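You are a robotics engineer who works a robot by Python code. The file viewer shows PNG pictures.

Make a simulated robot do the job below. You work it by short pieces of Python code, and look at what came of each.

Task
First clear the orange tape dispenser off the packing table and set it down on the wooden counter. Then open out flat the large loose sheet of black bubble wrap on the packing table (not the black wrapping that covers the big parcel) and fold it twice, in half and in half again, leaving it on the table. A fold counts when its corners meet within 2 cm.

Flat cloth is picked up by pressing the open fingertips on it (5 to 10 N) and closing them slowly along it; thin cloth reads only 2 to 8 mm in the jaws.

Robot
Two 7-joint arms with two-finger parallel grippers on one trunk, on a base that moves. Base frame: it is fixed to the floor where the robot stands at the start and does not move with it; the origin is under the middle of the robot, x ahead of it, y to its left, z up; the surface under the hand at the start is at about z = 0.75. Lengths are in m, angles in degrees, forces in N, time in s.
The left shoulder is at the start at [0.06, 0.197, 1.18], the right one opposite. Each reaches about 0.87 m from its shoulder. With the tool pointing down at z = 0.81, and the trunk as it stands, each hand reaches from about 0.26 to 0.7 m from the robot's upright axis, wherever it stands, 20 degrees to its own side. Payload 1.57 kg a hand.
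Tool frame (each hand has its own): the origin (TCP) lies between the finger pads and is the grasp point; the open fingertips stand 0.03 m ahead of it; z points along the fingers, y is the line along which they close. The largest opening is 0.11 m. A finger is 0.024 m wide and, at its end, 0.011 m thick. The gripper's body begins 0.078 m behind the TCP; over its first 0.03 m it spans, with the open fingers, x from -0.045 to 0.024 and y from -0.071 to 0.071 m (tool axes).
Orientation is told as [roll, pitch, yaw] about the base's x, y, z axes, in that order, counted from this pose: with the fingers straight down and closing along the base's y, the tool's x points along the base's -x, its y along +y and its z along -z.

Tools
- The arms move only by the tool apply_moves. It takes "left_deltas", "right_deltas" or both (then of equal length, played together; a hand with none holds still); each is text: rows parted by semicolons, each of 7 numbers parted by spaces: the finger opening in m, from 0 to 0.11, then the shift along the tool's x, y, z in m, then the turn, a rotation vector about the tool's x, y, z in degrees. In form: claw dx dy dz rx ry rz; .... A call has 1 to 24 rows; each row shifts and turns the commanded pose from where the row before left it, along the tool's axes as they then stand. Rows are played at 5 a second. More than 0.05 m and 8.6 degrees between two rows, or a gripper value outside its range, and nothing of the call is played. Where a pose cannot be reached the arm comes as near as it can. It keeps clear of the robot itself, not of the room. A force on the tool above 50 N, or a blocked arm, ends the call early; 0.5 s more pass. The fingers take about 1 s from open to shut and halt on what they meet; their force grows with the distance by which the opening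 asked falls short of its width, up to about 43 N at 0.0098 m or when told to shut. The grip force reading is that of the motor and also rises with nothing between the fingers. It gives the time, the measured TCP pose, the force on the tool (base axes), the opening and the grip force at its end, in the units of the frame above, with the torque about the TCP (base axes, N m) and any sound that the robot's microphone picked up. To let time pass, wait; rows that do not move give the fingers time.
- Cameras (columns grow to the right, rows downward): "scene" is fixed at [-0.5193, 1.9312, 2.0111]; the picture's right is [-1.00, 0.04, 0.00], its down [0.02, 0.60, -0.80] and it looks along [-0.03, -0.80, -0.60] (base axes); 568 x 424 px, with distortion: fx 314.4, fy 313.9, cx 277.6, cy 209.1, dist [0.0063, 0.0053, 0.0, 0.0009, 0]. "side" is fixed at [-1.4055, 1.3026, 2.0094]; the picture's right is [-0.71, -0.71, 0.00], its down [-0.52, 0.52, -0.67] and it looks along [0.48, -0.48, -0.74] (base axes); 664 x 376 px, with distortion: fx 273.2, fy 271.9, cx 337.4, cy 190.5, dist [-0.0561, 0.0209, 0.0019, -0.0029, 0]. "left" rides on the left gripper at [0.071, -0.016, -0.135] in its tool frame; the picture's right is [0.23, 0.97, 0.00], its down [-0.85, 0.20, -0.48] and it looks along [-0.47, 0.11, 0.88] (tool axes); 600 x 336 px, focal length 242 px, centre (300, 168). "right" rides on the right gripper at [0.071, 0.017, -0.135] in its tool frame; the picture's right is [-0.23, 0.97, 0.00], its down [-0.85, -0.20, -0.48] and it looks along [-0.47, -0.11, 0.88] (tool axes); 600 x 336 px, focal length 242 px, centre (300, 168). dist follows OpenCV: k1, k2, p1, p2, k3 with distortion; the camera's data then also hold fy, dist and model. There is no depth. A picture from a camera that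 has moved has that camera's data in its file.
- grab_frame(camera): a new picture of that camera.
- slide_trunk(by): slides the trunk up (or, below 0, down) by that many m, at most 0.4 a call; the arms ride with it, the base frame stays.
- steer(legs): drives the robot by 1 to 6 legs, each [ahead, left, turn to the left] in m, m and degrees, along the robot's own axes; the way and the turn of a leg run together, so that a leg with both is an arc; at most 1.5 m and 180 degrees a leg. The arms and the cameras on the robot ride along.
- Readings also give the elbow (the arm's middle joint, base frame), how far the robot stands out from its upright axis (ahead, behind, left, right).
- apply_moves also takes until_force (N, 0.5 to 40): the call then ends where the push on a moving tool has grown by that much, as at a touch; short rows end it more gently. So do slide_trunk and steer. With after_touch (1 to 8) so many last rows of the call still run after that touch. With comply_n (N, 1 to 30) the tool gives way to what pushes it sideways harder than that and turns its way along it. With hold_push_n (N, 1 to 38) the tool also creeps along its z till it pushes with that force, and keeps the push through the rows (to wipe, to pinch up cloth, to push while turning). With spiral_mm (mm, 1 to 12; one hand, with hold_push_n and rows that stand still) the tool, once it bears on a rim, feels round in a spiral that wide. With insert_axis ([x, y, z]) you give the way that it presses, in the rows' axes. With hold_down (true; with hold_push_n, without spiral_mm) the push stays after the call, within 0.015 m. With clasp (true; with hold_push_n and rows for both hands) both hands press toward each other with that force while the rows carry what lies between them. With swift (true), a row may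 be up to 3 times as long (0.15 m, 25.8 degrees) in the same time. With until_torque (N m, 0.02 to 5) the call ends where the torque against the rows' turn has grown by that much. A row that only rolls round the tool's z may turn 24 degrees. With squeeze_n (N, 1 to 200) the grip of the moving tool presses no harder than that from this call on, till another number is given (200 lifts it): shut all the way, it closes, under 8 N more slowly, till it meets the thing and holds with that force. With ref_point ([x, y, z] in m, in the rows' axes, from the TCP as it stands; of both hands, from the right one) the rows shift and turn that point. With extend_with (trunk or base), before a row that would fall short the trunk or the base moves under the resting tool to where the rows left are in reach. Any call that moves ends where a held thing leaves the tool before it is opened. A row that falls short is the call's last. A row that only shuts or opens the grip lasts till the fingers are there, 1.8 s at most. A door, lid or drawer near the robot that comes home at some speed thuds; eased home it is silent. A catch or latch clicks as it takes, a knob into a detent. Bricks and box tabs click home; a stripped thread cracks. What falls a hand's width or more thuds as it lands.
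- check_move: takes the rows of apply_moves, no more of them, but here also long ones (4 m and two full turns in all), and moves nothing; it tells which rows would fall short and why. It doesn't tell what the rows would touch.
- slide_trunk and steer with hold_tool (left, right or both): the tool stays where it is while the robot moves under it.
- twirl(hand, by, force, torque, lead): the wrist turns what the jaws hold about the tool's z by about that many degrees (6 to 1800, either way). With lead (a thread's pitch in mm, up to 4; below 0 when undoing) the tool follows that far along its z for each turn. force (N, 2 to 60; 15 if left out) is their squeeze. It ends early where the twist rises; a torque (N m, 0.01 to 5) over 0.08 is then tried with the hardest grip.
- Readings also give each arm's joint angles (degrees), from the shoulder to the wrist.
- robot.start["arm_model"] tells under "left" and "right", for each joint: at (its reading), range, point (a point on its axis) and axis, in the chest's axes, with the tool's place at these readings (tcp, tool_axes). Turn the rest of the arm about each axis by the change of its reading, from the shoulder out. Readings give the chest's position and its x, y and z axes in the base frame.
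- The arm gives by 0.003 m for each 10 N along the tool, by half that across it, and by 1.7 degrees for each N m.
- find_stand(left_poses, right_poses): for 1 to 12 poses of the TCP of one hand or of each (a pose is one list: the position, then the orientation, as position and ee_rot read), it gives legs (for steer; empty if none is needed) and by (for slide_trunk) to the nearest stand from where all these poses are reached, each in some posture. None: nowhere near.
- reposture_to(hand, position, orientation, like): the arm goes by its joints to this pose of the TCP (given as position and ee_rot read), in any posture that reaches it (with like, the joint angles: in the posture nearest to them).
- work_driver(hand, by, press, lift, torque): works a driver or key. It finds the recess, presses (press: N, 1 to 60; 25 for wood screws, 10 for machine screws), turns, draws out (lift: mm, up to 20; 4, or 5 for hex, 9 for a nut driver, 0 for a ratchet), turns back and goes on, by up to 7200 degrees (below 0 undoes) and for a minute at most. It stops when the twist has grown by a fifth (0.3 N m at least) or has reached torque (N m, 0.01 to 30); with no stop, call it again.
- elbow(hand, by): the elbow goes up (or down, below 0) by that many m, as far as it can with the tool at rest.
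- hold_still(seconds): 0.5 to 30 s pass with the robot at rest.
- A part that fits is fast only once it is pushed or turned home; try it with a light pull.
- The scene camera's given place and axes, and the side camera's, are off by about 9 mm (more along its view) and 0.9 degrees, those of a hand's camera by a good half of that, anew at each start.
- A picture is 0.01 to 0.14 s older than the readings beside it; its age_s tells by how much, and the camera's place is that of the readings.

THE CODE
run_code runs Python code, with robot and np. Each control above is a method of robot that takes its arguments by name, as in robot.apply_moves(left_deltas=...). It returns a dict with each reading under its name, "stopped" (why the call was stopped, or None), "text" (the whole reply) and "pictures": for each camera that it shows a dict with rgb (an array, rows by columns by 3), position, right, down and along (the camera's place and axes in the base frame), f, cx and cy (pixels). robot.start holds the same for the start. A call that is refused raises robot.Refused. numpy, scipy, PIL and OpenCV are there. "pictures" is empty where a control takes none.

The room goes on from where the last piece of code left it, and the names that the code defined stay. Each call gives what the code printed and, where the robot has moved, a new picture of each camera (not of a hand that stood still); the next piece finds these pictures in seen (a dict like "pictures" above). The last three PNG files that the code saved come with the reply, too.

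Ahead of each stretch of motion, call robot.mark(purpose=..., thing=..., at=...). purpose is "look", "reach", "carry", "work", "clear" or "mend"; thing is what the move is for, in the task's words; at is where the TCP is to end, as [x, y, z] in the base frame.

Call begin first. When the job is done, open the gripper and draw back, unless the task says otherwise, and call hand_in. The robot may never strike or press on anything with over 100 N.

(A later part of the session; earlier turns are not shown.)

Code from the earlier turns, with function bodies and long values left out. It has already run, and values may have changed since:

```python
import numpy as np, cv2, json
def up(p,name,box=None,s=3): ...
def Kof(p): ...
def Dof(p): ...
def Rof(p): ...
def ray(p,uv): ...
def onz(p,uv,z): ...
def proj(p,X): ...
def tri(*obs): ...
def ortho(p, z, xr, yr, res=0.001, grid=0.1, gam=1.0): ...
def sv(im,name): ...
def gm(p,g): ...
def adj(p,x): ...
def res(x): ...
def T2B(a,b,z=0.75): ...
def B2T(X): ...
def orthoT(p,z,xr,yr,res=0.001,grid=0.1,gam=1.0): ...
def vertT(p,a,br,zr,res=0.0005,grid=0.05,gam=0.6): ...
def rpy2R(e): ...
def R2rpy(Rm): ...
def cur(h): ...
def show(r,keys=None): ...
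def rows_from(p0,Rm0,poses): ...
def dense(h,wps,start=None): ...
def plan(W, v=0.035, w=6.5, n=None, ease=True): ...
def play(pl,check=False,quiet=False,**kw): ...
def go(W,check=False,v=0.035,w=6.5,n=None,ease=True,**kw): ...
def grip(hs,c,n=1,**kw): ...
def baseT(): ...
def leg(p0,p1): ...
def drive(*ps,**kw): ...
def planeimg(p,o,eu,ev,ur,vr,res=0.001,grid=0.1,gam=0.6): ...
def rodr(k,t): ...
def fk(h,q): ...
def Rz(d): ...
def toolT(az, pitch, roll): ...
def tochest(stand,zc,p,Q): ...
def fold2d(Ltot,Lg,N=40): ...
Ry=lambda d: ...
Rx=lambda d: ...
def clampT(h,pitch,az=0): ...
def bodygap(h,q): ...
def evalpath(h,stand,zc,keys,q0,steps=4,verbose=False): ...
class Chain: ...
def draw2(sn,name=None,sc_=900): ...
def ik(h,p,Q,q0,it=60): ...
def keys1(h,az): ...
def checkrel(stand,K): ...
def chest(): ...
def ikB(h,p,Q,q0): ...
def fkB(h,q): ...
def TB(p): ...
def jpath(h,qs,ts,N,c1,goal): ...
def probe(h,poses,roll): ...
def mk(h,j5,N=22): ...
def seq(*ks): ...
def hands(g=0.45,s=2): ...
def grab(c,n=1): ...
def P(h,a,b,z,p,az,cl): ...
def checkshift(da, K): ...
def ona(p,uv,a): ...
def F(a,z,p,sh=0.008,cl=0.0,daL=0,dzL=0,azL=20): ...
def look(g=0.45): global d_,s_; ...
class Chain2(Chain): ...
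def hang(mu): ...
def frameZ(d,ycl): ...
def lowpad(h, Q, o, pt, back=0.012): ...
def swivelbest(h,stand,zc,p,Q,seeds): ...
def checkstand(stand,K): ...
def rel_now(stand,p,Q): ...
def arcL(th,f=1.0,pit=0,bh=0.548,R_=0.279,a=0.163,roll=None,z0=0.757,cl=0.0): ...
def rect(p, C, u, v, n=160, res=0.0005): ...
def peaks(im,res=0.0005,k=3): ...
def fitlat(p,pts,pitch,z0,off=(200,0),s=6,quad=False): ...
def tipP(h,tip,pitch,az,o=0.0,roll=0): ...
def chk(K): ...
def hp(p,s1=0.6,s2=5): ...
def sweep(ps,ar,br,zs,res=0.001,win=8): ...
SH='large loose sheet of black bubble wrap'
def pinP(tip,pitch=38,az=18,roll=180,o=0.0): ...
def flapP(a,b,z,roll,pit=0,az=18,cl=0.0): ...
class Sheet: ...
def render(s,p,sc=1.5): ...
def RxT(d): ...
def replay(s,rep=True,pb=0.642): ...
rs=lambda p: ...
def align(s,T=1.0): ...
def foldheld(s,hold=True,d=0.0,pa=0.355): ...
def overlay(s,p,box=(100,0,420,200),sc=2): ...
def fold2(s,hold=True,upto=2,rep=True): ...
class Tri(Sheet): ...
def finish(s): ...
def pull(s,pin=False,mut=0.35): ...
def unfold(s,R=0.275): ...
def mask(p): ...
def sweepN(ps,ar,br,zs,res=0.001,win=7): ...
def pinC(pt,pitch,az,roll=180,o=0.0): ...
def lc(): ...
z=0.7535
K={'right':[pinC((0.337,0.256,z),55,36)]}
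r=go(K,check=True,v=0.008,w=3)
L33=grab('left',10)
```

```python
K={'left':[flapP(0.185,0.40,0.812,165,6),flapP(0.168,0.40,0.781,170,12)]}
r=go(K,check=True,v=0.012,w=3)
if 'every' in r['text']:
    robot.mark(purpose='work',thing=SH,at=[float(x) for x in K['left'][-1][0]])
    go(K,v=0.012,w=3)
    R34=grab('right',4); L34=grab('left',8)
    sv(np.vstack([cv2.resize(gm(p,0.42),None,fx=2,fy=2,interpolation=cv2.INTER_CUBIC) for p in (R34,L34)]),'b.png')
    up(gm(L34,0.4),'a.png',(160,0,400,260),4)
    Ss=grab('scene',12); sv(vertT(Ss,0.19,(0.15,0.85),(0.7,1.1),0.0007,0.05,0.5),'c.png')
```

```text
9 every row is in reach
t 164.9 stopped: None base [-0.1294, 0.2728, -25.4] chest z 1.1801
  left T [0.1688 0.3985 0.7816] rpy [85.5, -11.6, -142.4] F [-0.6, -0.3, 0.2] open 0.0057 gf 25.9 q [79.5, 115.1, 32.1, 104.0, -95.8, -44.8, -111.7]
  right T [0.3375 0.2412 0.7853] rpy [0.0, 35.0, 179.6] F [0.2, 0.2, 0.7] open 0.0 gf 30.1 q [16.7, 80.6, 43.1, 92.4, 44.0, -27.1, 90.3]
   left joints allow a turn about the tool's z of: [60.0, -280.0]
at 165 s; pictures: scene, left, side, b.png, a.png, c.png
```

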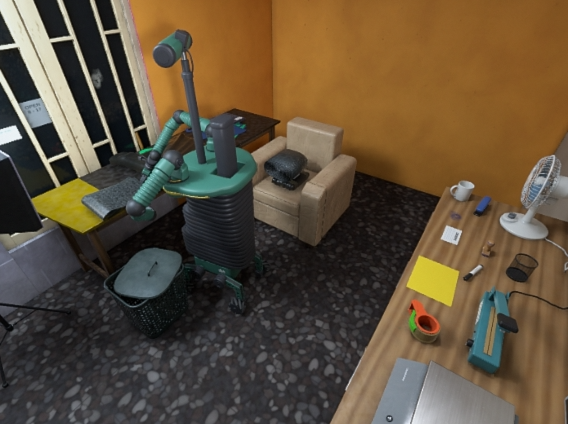

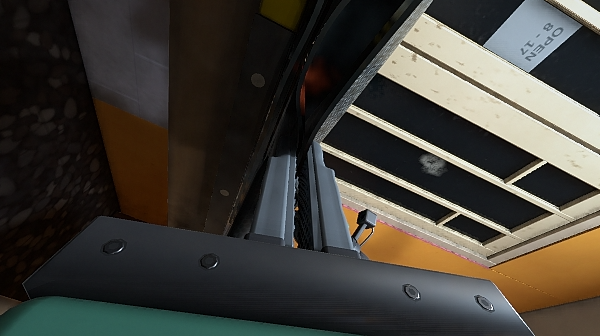

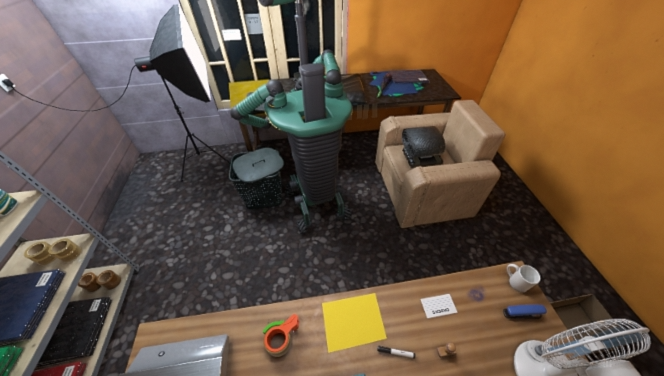

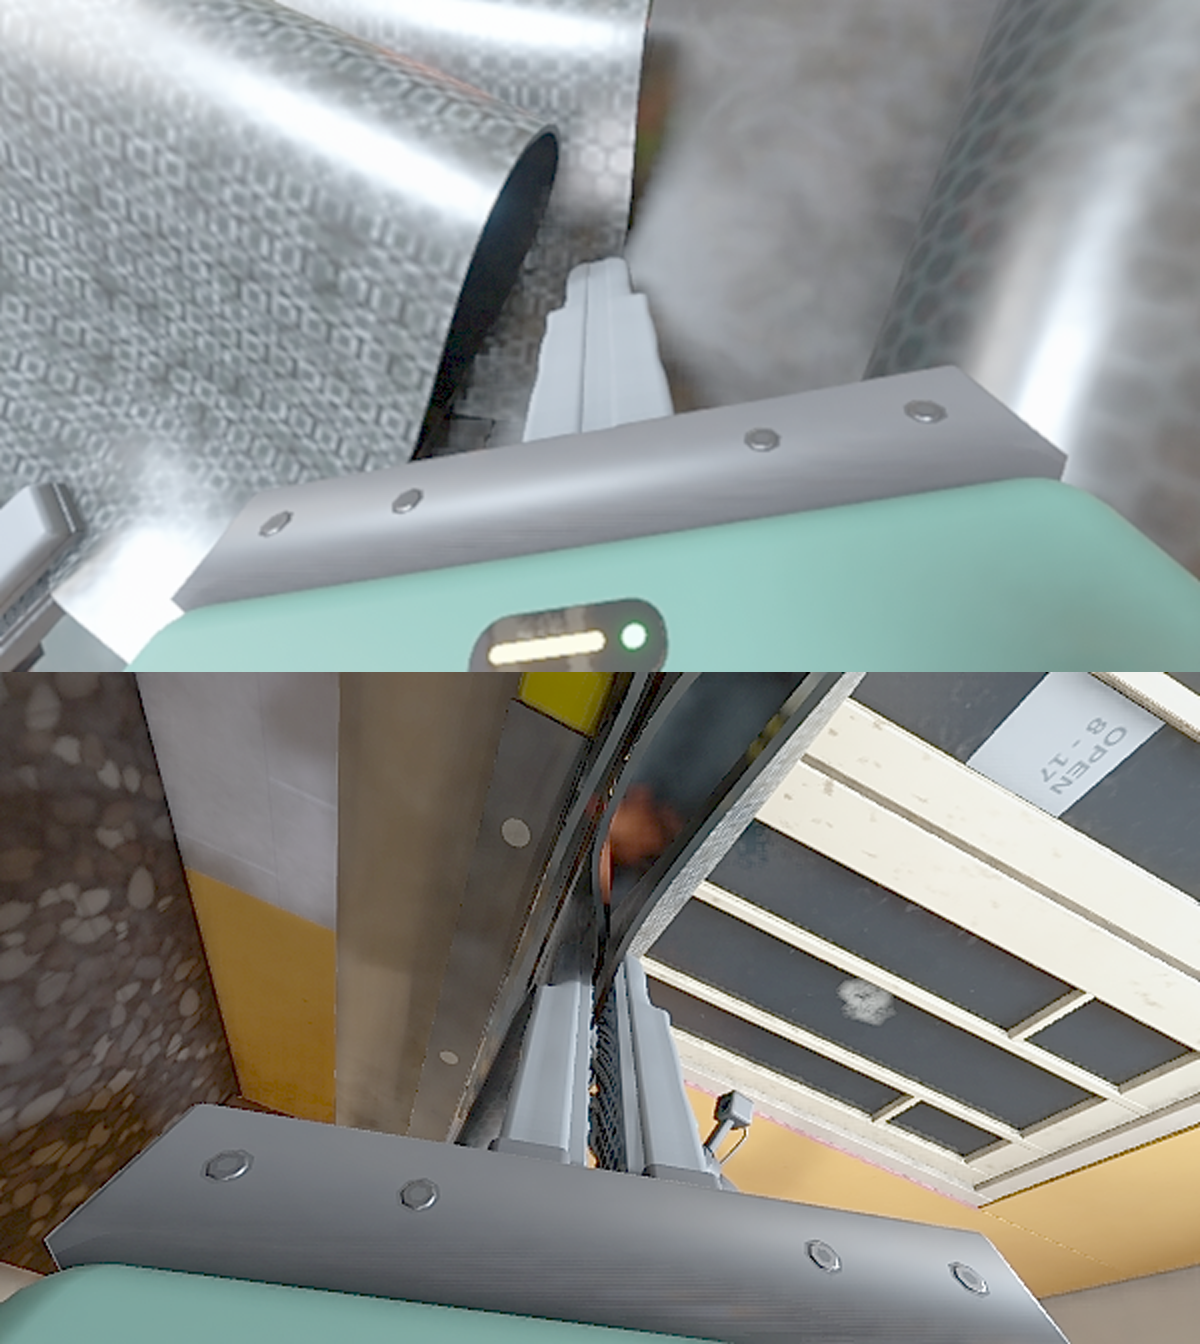

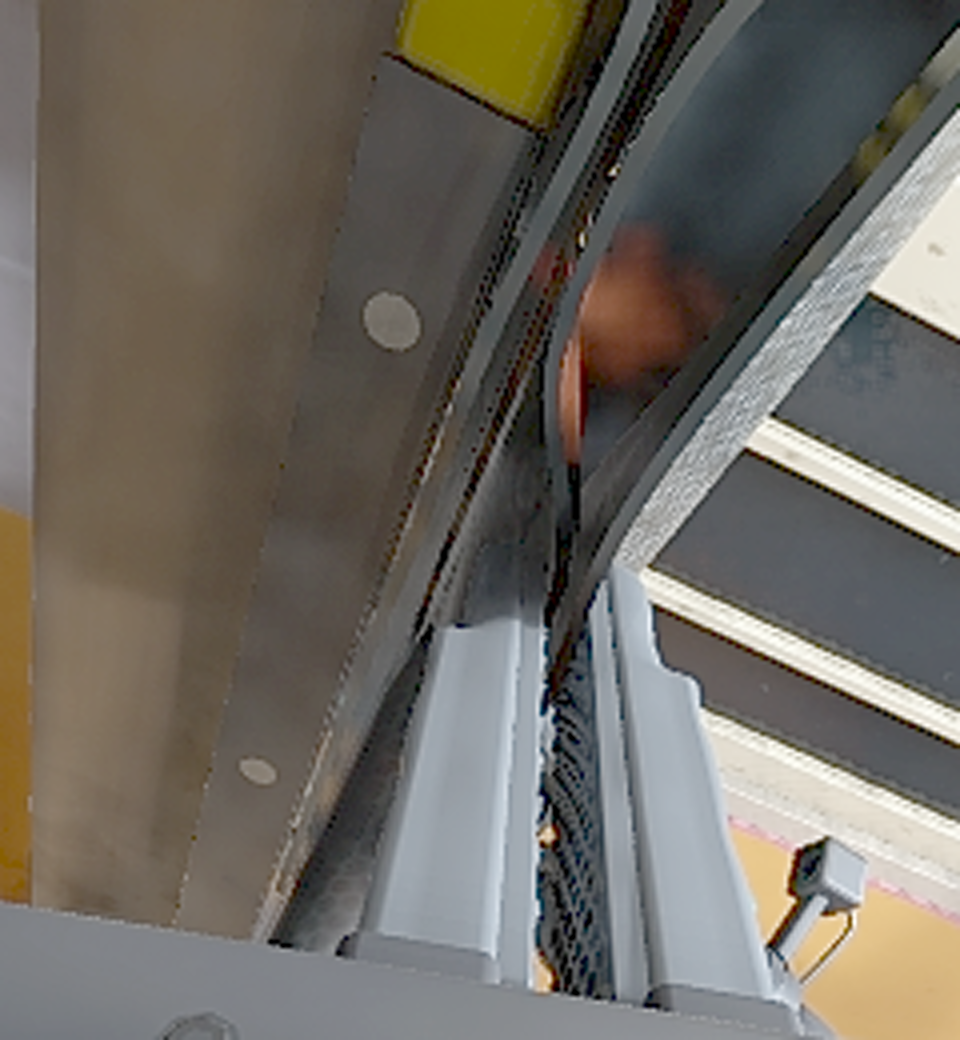

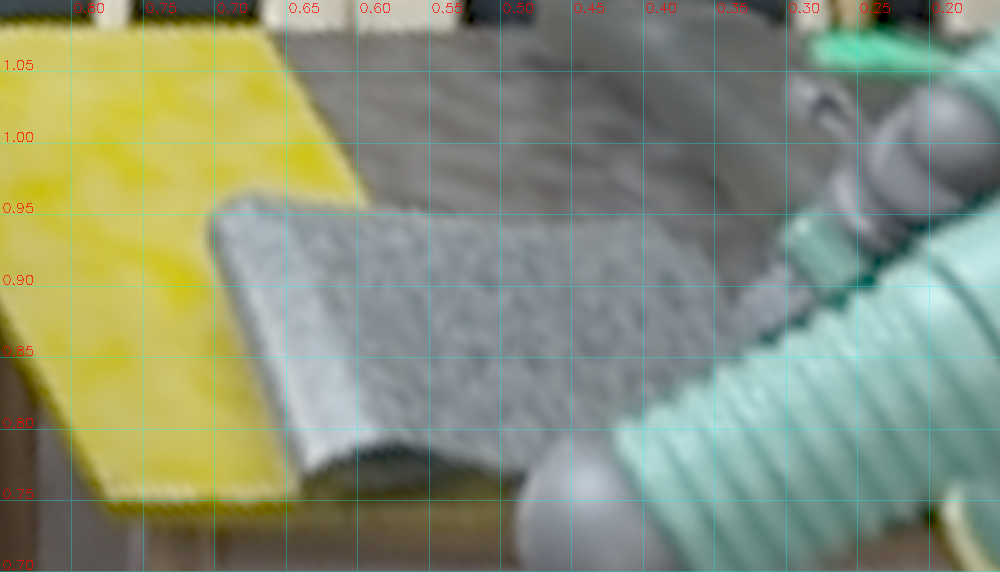

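```python
r=go({'left':[flapP(0.1655,0.40,0.775,170,12),flapP(0.1655,0.40,0.760,170,12)]},v=0.003,ease=False,until_force=3.5)
pL,QL=cur('left'); zl=B2T(pL)[2]; print('left z',zl)
L35=grab('left',4)
if 0.764<zl<0.777:
    z=0.7533
    K={'right':[pinC((0.305,0.2555,z),51,46),pinC((0.275,0.2605,z),47,55)]}
    robot.mark(purpose='mend',thing=SH,at=[float(x) for x in K['right'][-1][0]])
    go(K,v=0.007,w=3); print(lc())
    R36=grab('right',4); L36=grab('left',6)
    sv(cv2.resize(gm(R36,0.42),None,fx=2.5,fy=2.5,interpolation=cv2.INTER_CUBIC),'b.png')
    sv(np.hstack([cv2.resize(gm(p,0.4)[0:260,180:400],None,fx=3.5,fy=3.5,interpolation=cv2.INTER_CUBIC) for p in (L35,L36)]),'c.png')
    sv(orthoT(R36,0.755,(0.14,0.40),(0.16,0.44),0.0003,0.02,0.4),'a.png')
```

```text
t 166.5 stopped: stopped in row 6 (left hand): the force on the tool changed by as much as was asked; the commanded pose now lies on the row's line, as far along as the tool got base [-0.1294, 0.2728, -25.4] chest z 1.18
  left T [0.1663 0.3993 0.7716] rpy [85.2, -12.1, -142.5] F [0.8, -1.2, 1.7] open 0.0057 gf 26.0 q [79.0, 115.5, 31.1, 102.5, -96.7, -45.9, -110.0]
  right T [0.3374 0.2412 0.7854] rpy [-0.1, 35.0, 179.6] F [-0.4, -0.1, 1.3] open 0.0 gf 29.8 q [16.7, 80.6, 43.0, 92.3, 44.0, -27.1, 90.3]
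   left joints allow a turn about the tool's z of: [90.0, -280.0] | stopped in row 6 (left hand): the force on the tool changed by as much as was asked; the commanded pose now lies on the row's line, as far along as the tool got
left z 0.7716
t 169.1 stopped: None base [-0.1294, 0.2728, -25.4] chest z 1.1793
  left T [0.1662 0.3994 0.7718] rpy [85.2, -12.0, -142.4] F [-0.4, 0.4, 1.0] open 0.0057 gf 25.8 q [79.0, 115.5, 31.1, 102.4, -96.7, -45.9, -110.1]
  right T [0.2759 0.2445 0.7828] rpy [0.2, 43.1, -161.6] F [1.0, -0.2, 3.5] open 0.0 gf 29.7 q [30.7, 87.9, 48.4, 104.1, 15.9, -24.2, 87.3]
   right joints allow a turn about the tool's z of: [130.0, -230.0]
[0.27379208 0.26043732 0.75266794]
at 169 s; pictures: scene, right, left, side, b.png, c.png, a.png
```

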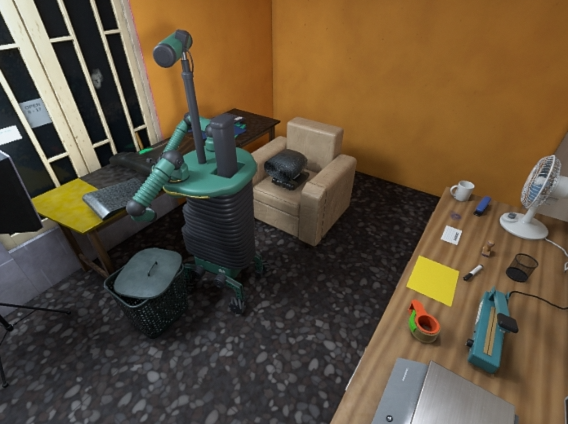

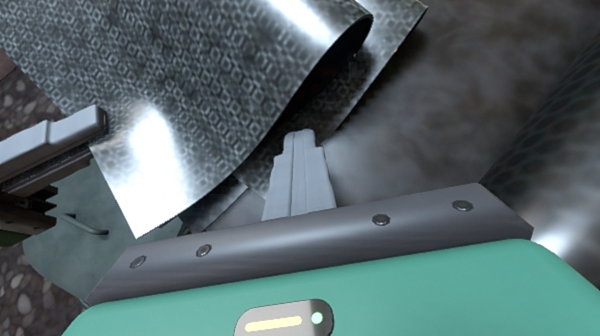

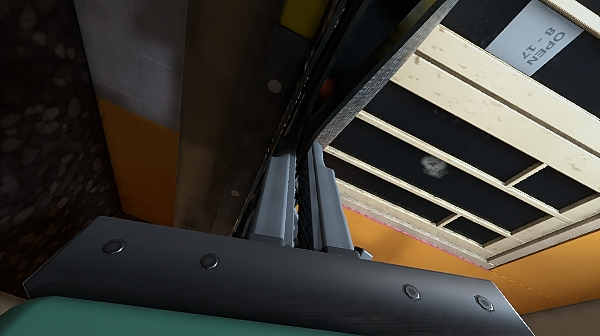

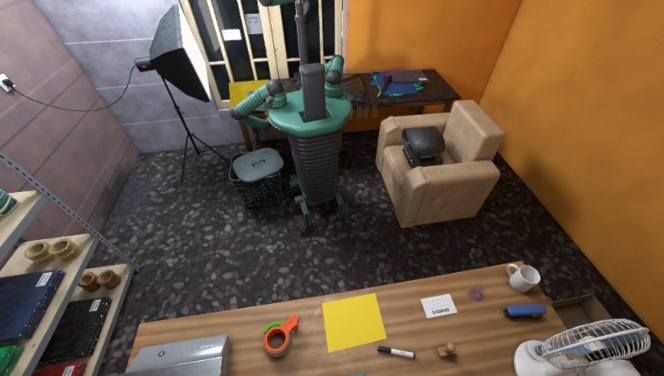

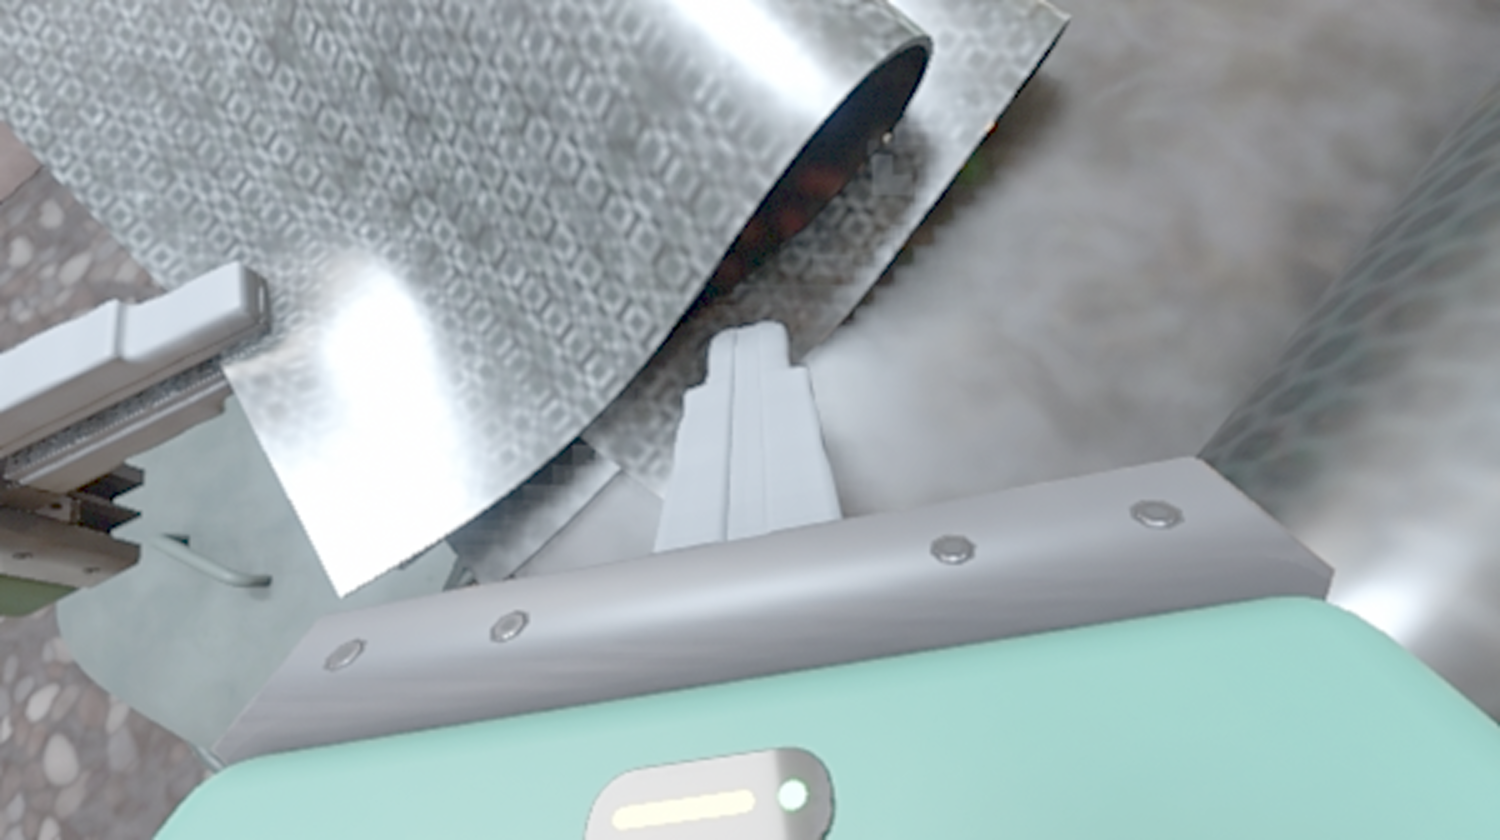

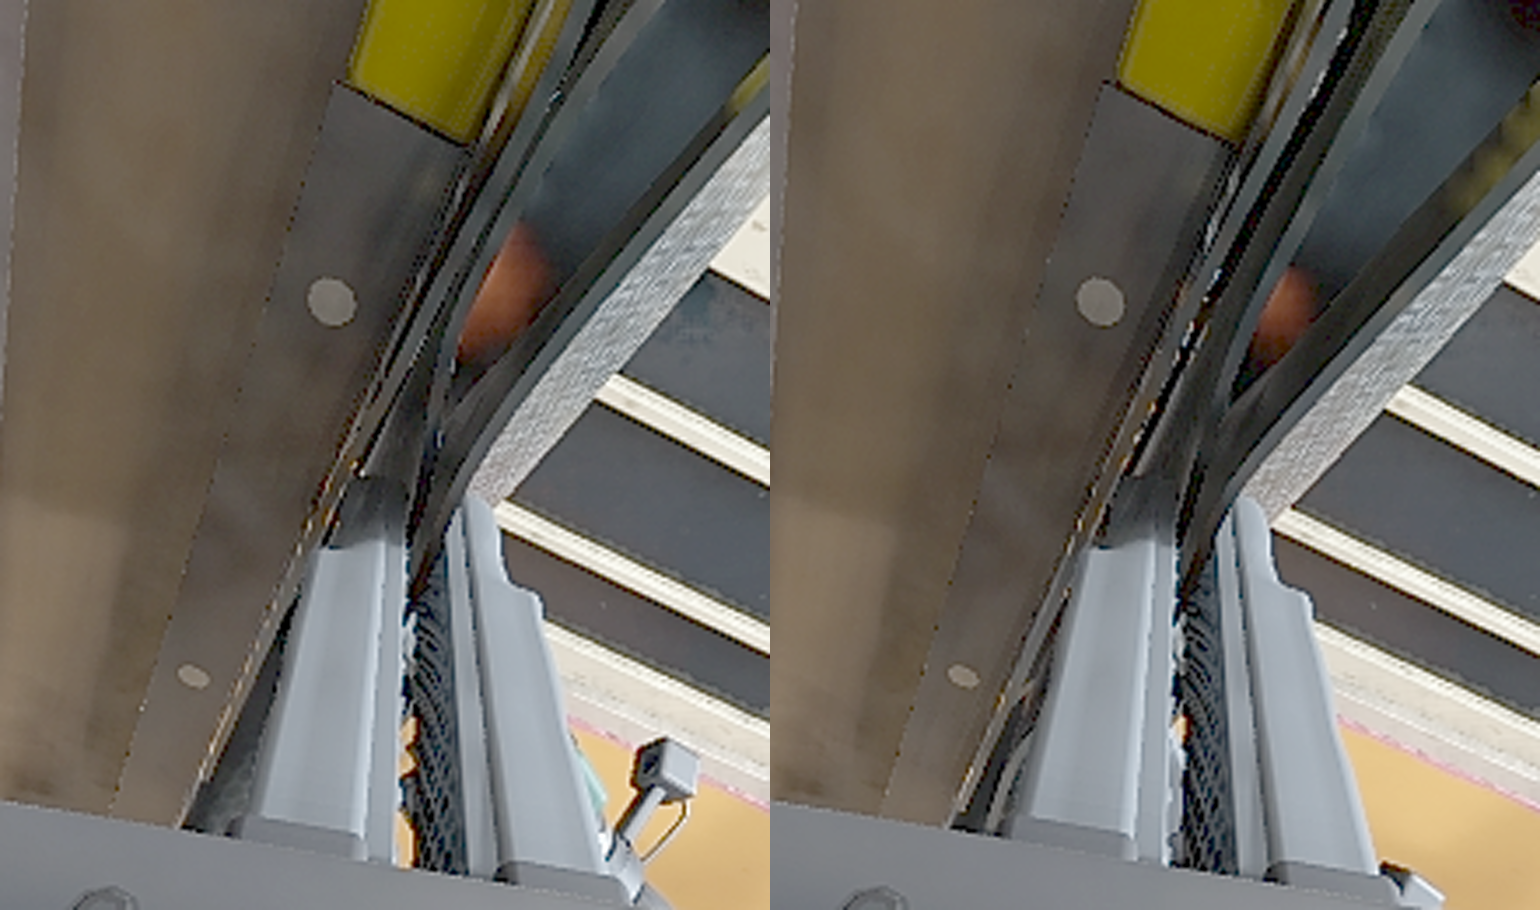

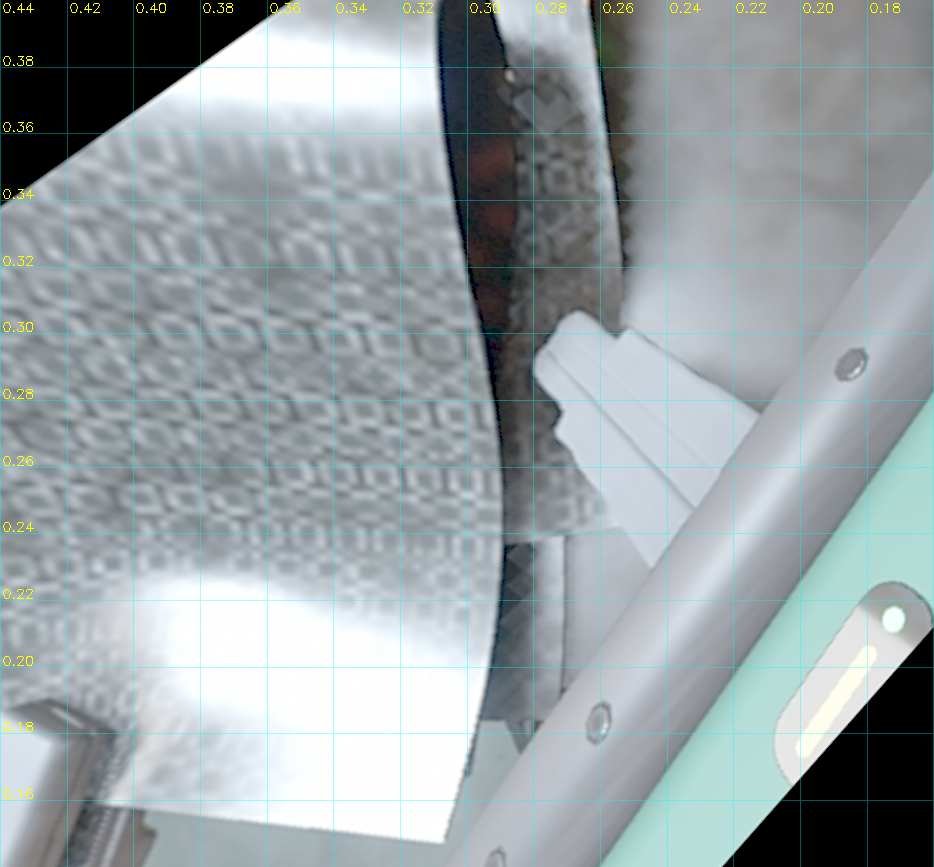

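```python
pL,QL=cur('left'); pl2=pL+np.array([0,0,-0.0006])
K={'right':[pinC((0.262,0.264,0.7533),46,59),pinC((0.241,0.272,0.7542),44,66)],'left':[(pl2,QL,0.0),(pl2,QL,0.0)]}
r=go(K,check=True,v=0.006,w=3)
if 'every' in r['text']:
    robot.mark(purpose='mend',thing=SH,at=[float(x) for x in K['right'][-1][0]])
    go(K,v=0.006,w=3); print(lc())
    R37=grab('right',4); L37=grab('left',6)
    sv(cv2.resize(gm(R37,0.42),None,fx=2.5,fy=2.5,interpolation=cv2.INTER_CUBIC),'b.png')
    sv(np.hstack([cv2.resize(gm(p,0.4)[0:260,180:400],None,fx=3.5,fy=3.5,interpolation=cv2.INTER_CUBIC) for p in (L36,L37)]),'c.png')
    sv(orthoT(R37,0.755,(0.14,0.40),(0.16,0.44),0.0003,0.02,0.4),'a.png')
```

```text
8 every row is in reach
t 171.1 stopped: None base [-0.1294, 0.2728, -25.4] chest z 1.1793
  left T [0.1663 0.3994 0.7717] rpy [85.2, -12.0, -142.4] F [0.1, 0.9, 1.1] open 0.0057 gf 25.5 q [79.0, 115.5, 31.1, 102.5, -96.7, -45.9, -110.1]
  right T [0.246 0.255 0.784] rpy [-0.1, 46.3, -150.2] F [-0.6, 0.9, 1.2] open 0.0 gf 30.0 q [34.0, 90.2, 48.7, 105.0, 8.3, -16.0, 82.5]
   left joints allow a turn about the tool's z of: [90.0, -280.0] | right joints allow a turn about the tool's z of: [160.0, -270.0]
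[0.24124847 0.27171783 0.75461122]
at 171 s; pictures: scene, right, side, b.png, c.png, a.png
```

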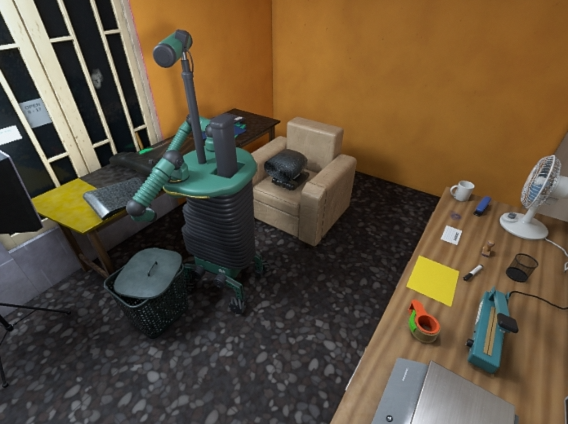

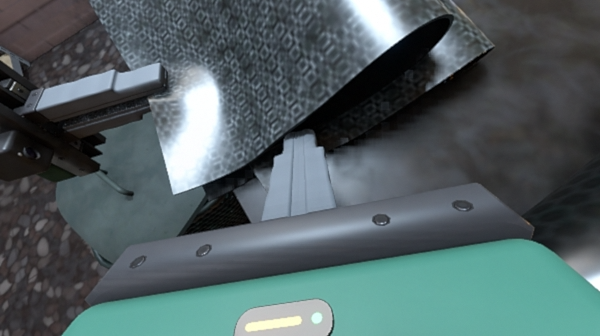

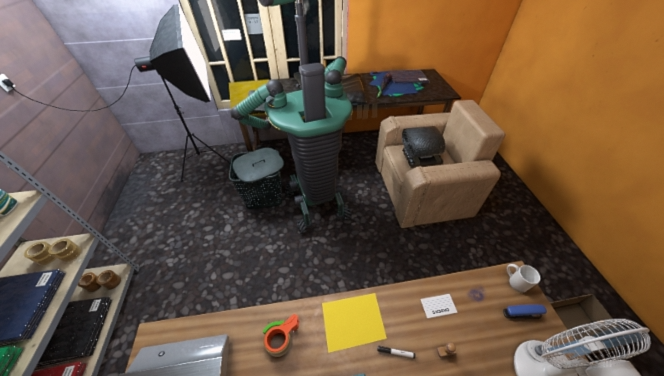

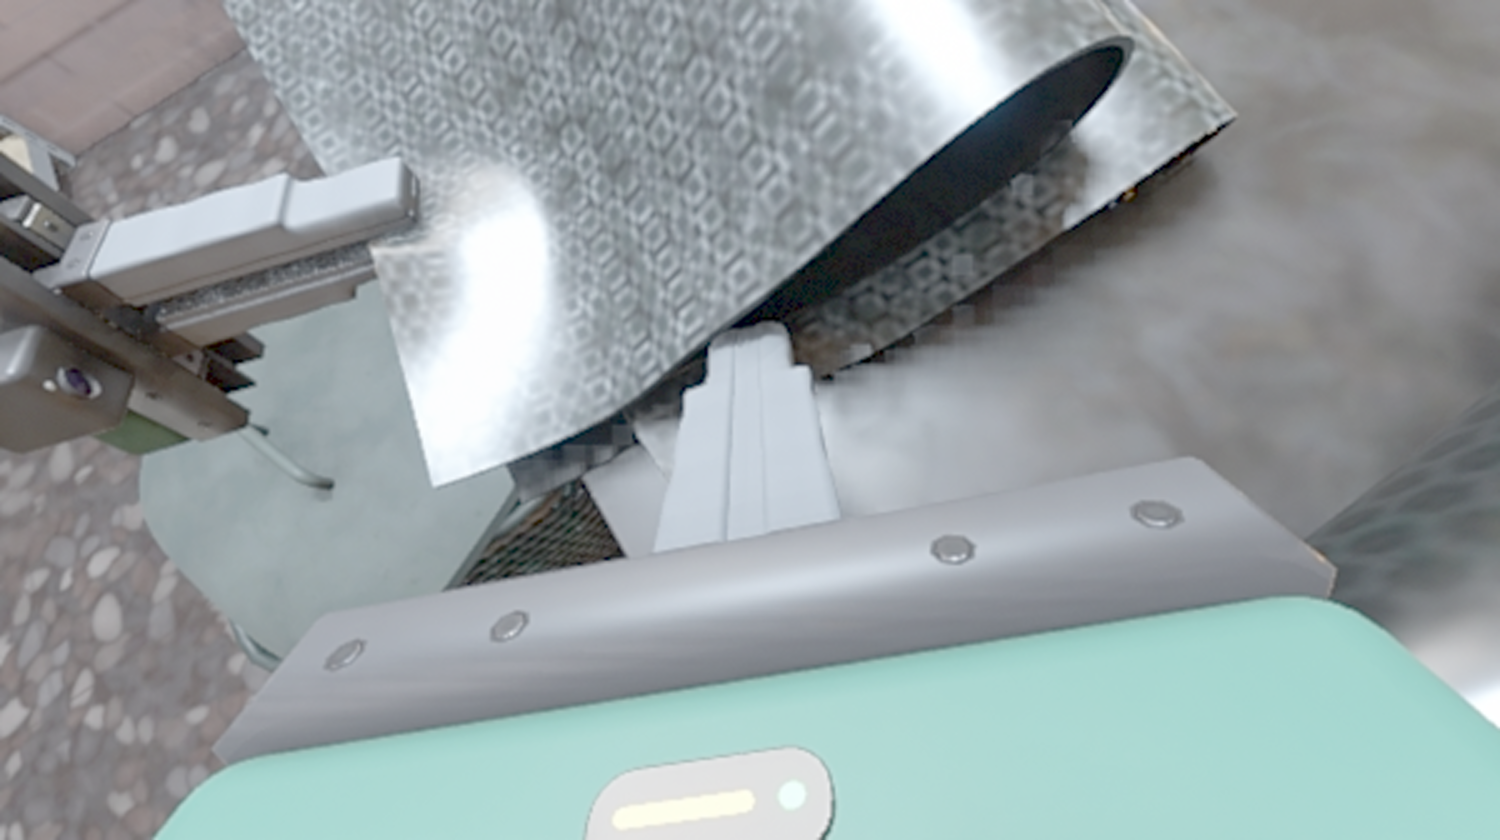

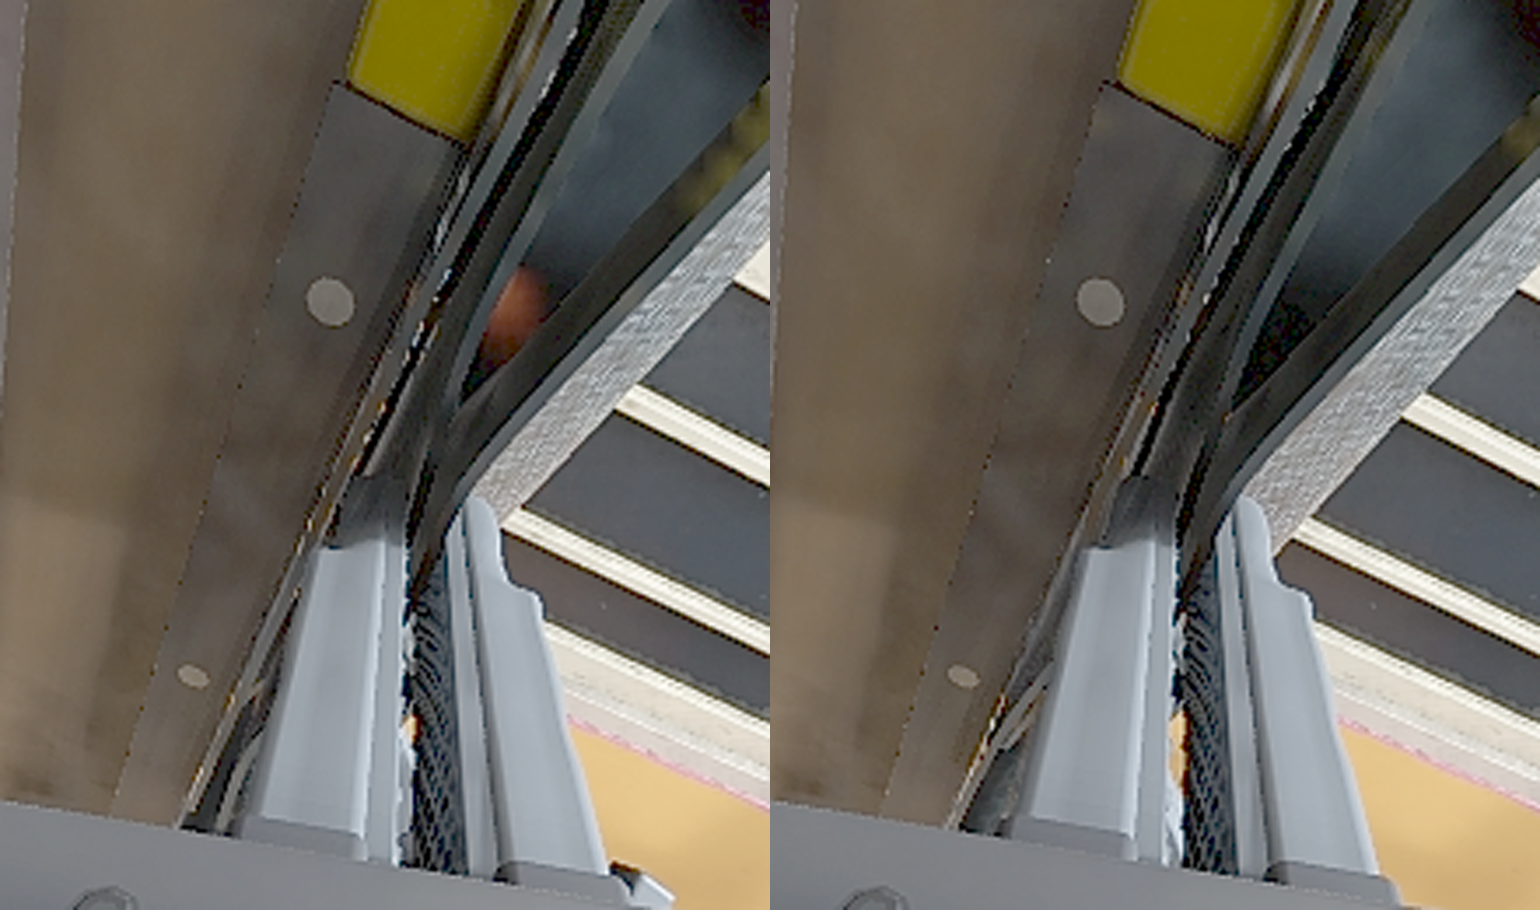

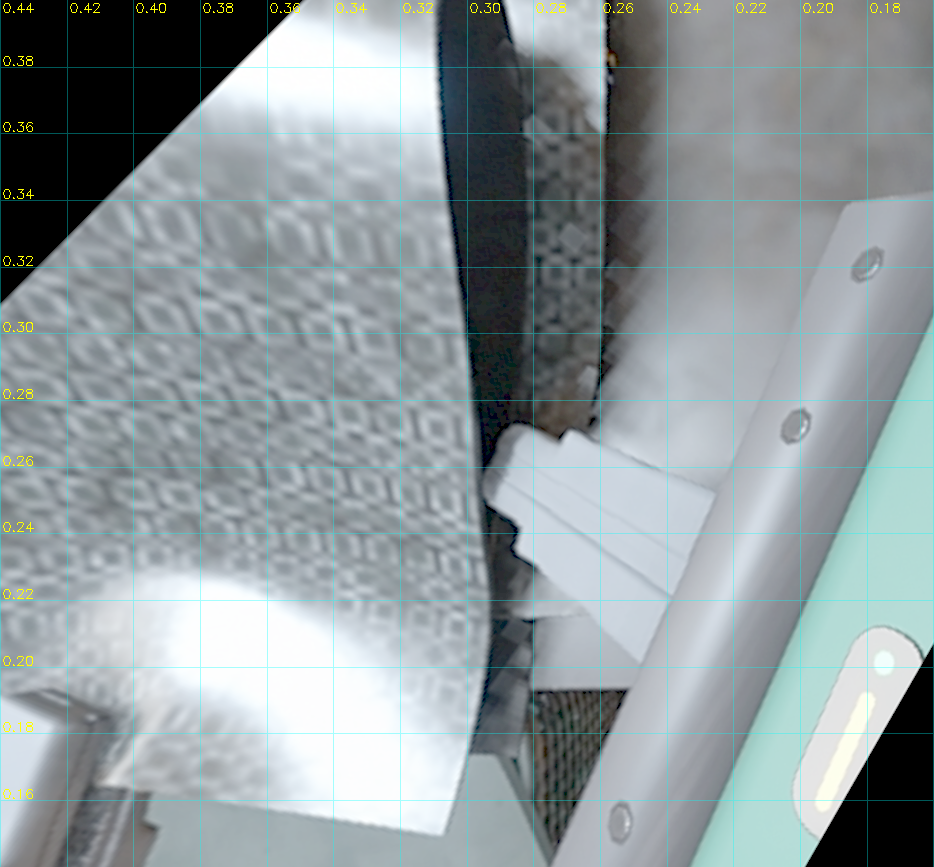

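```python
K={'right':[pinC((0.248,0.2715,0.7536),44,66),pinC((0.283,0.268,0.7536),47,64)],'left':[flapP(0.171,0.3995,0.7705,170,12),flapP(0.194,0.3995,0.7705,170,13)]}
r=go(K,check=True,v=0.007,w=3)
if 'every' in r['text']:
    robot.mark(purpose='mend',thing=SH,at=[float(x) for x in K['right'][-1][0]])
    go(K,v=0.007,w=3); print(lc())
    R38=grab('right',4)
    go({'right':[pinC((0.283,0.266,0.764),47,64),pinC((0.275,0.255,0.775),47,64,o=0.0)]},v=0.006)
    R39=grab('right',4); L39=grab('left',6)
    sv(np.vstack([cv2.resize(gm(p,0.42),None,fx=2,fy=2,interpolation=cv2.INTER_CUBIC) for p in (R38,R39)]),'b.png')
    sv(np.hstack([orthoT(p,0.755,(0.16,0.44),(0.18,0.44),0.0003,0.02,0.4) for p in (R38,R39)]),'a.png')
```

```text
8 every row is in reach
t 173.0 stopped: None base [-0.1294, 0.2728, -25.4] chest z 1.1793
  left T [0.1934 0.4018 0.7732] rpy [84.7, -12.2, -142.2] F [-0.4, 0.2, 4.7] open 0.0056 gf 25.8 q [75.5, 116.4, 34.9, 99.7, -94.1, -43.7, -109.6]
  right T [0.2882 0.2535 0.7837] rpy [-0.5, 43.0, -152.8] F [0.3, 0.5, 1.7] open 0.0 gf 30.3 q [27.5, 85.2, 45.2, 97.0, 15.7, -10.2, 84.9]
   left joints allow a turn about the tool's z of: [60.0, -280.0] | right joints allow a turn about the tool's z of: [170.0, -300.0]
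[0.28328715 0.26889798 0.75364645]
t 174.7 stopped: None base [-0.1294, 0.2728, -25.4] chest z 1.1793
  left T [0.1937 0.4017 0.7733] rpy [84.7, -12.1, -142.2] F [0.4, 0.0, 4.7] open 0.0056 gf 25.6 q [75.5, 116.4, 34.9, 99.7, -94.1, -43.7, -109.6]
  right T [0.2809 0.2388 0.8062] rpy [0.3, 42.8, -152.3] F [0.2, 0.7, -0.3] open 0.0 gf 29.8 q [30.2, 81.2, 45.7, 102.7, 16.3, -11.6, 85.0]
   right joints allow a turn about the tool's z of: [170.0, -310.0]
at 175 s; pictures: scene, right, left, side, b.png, a.png
```

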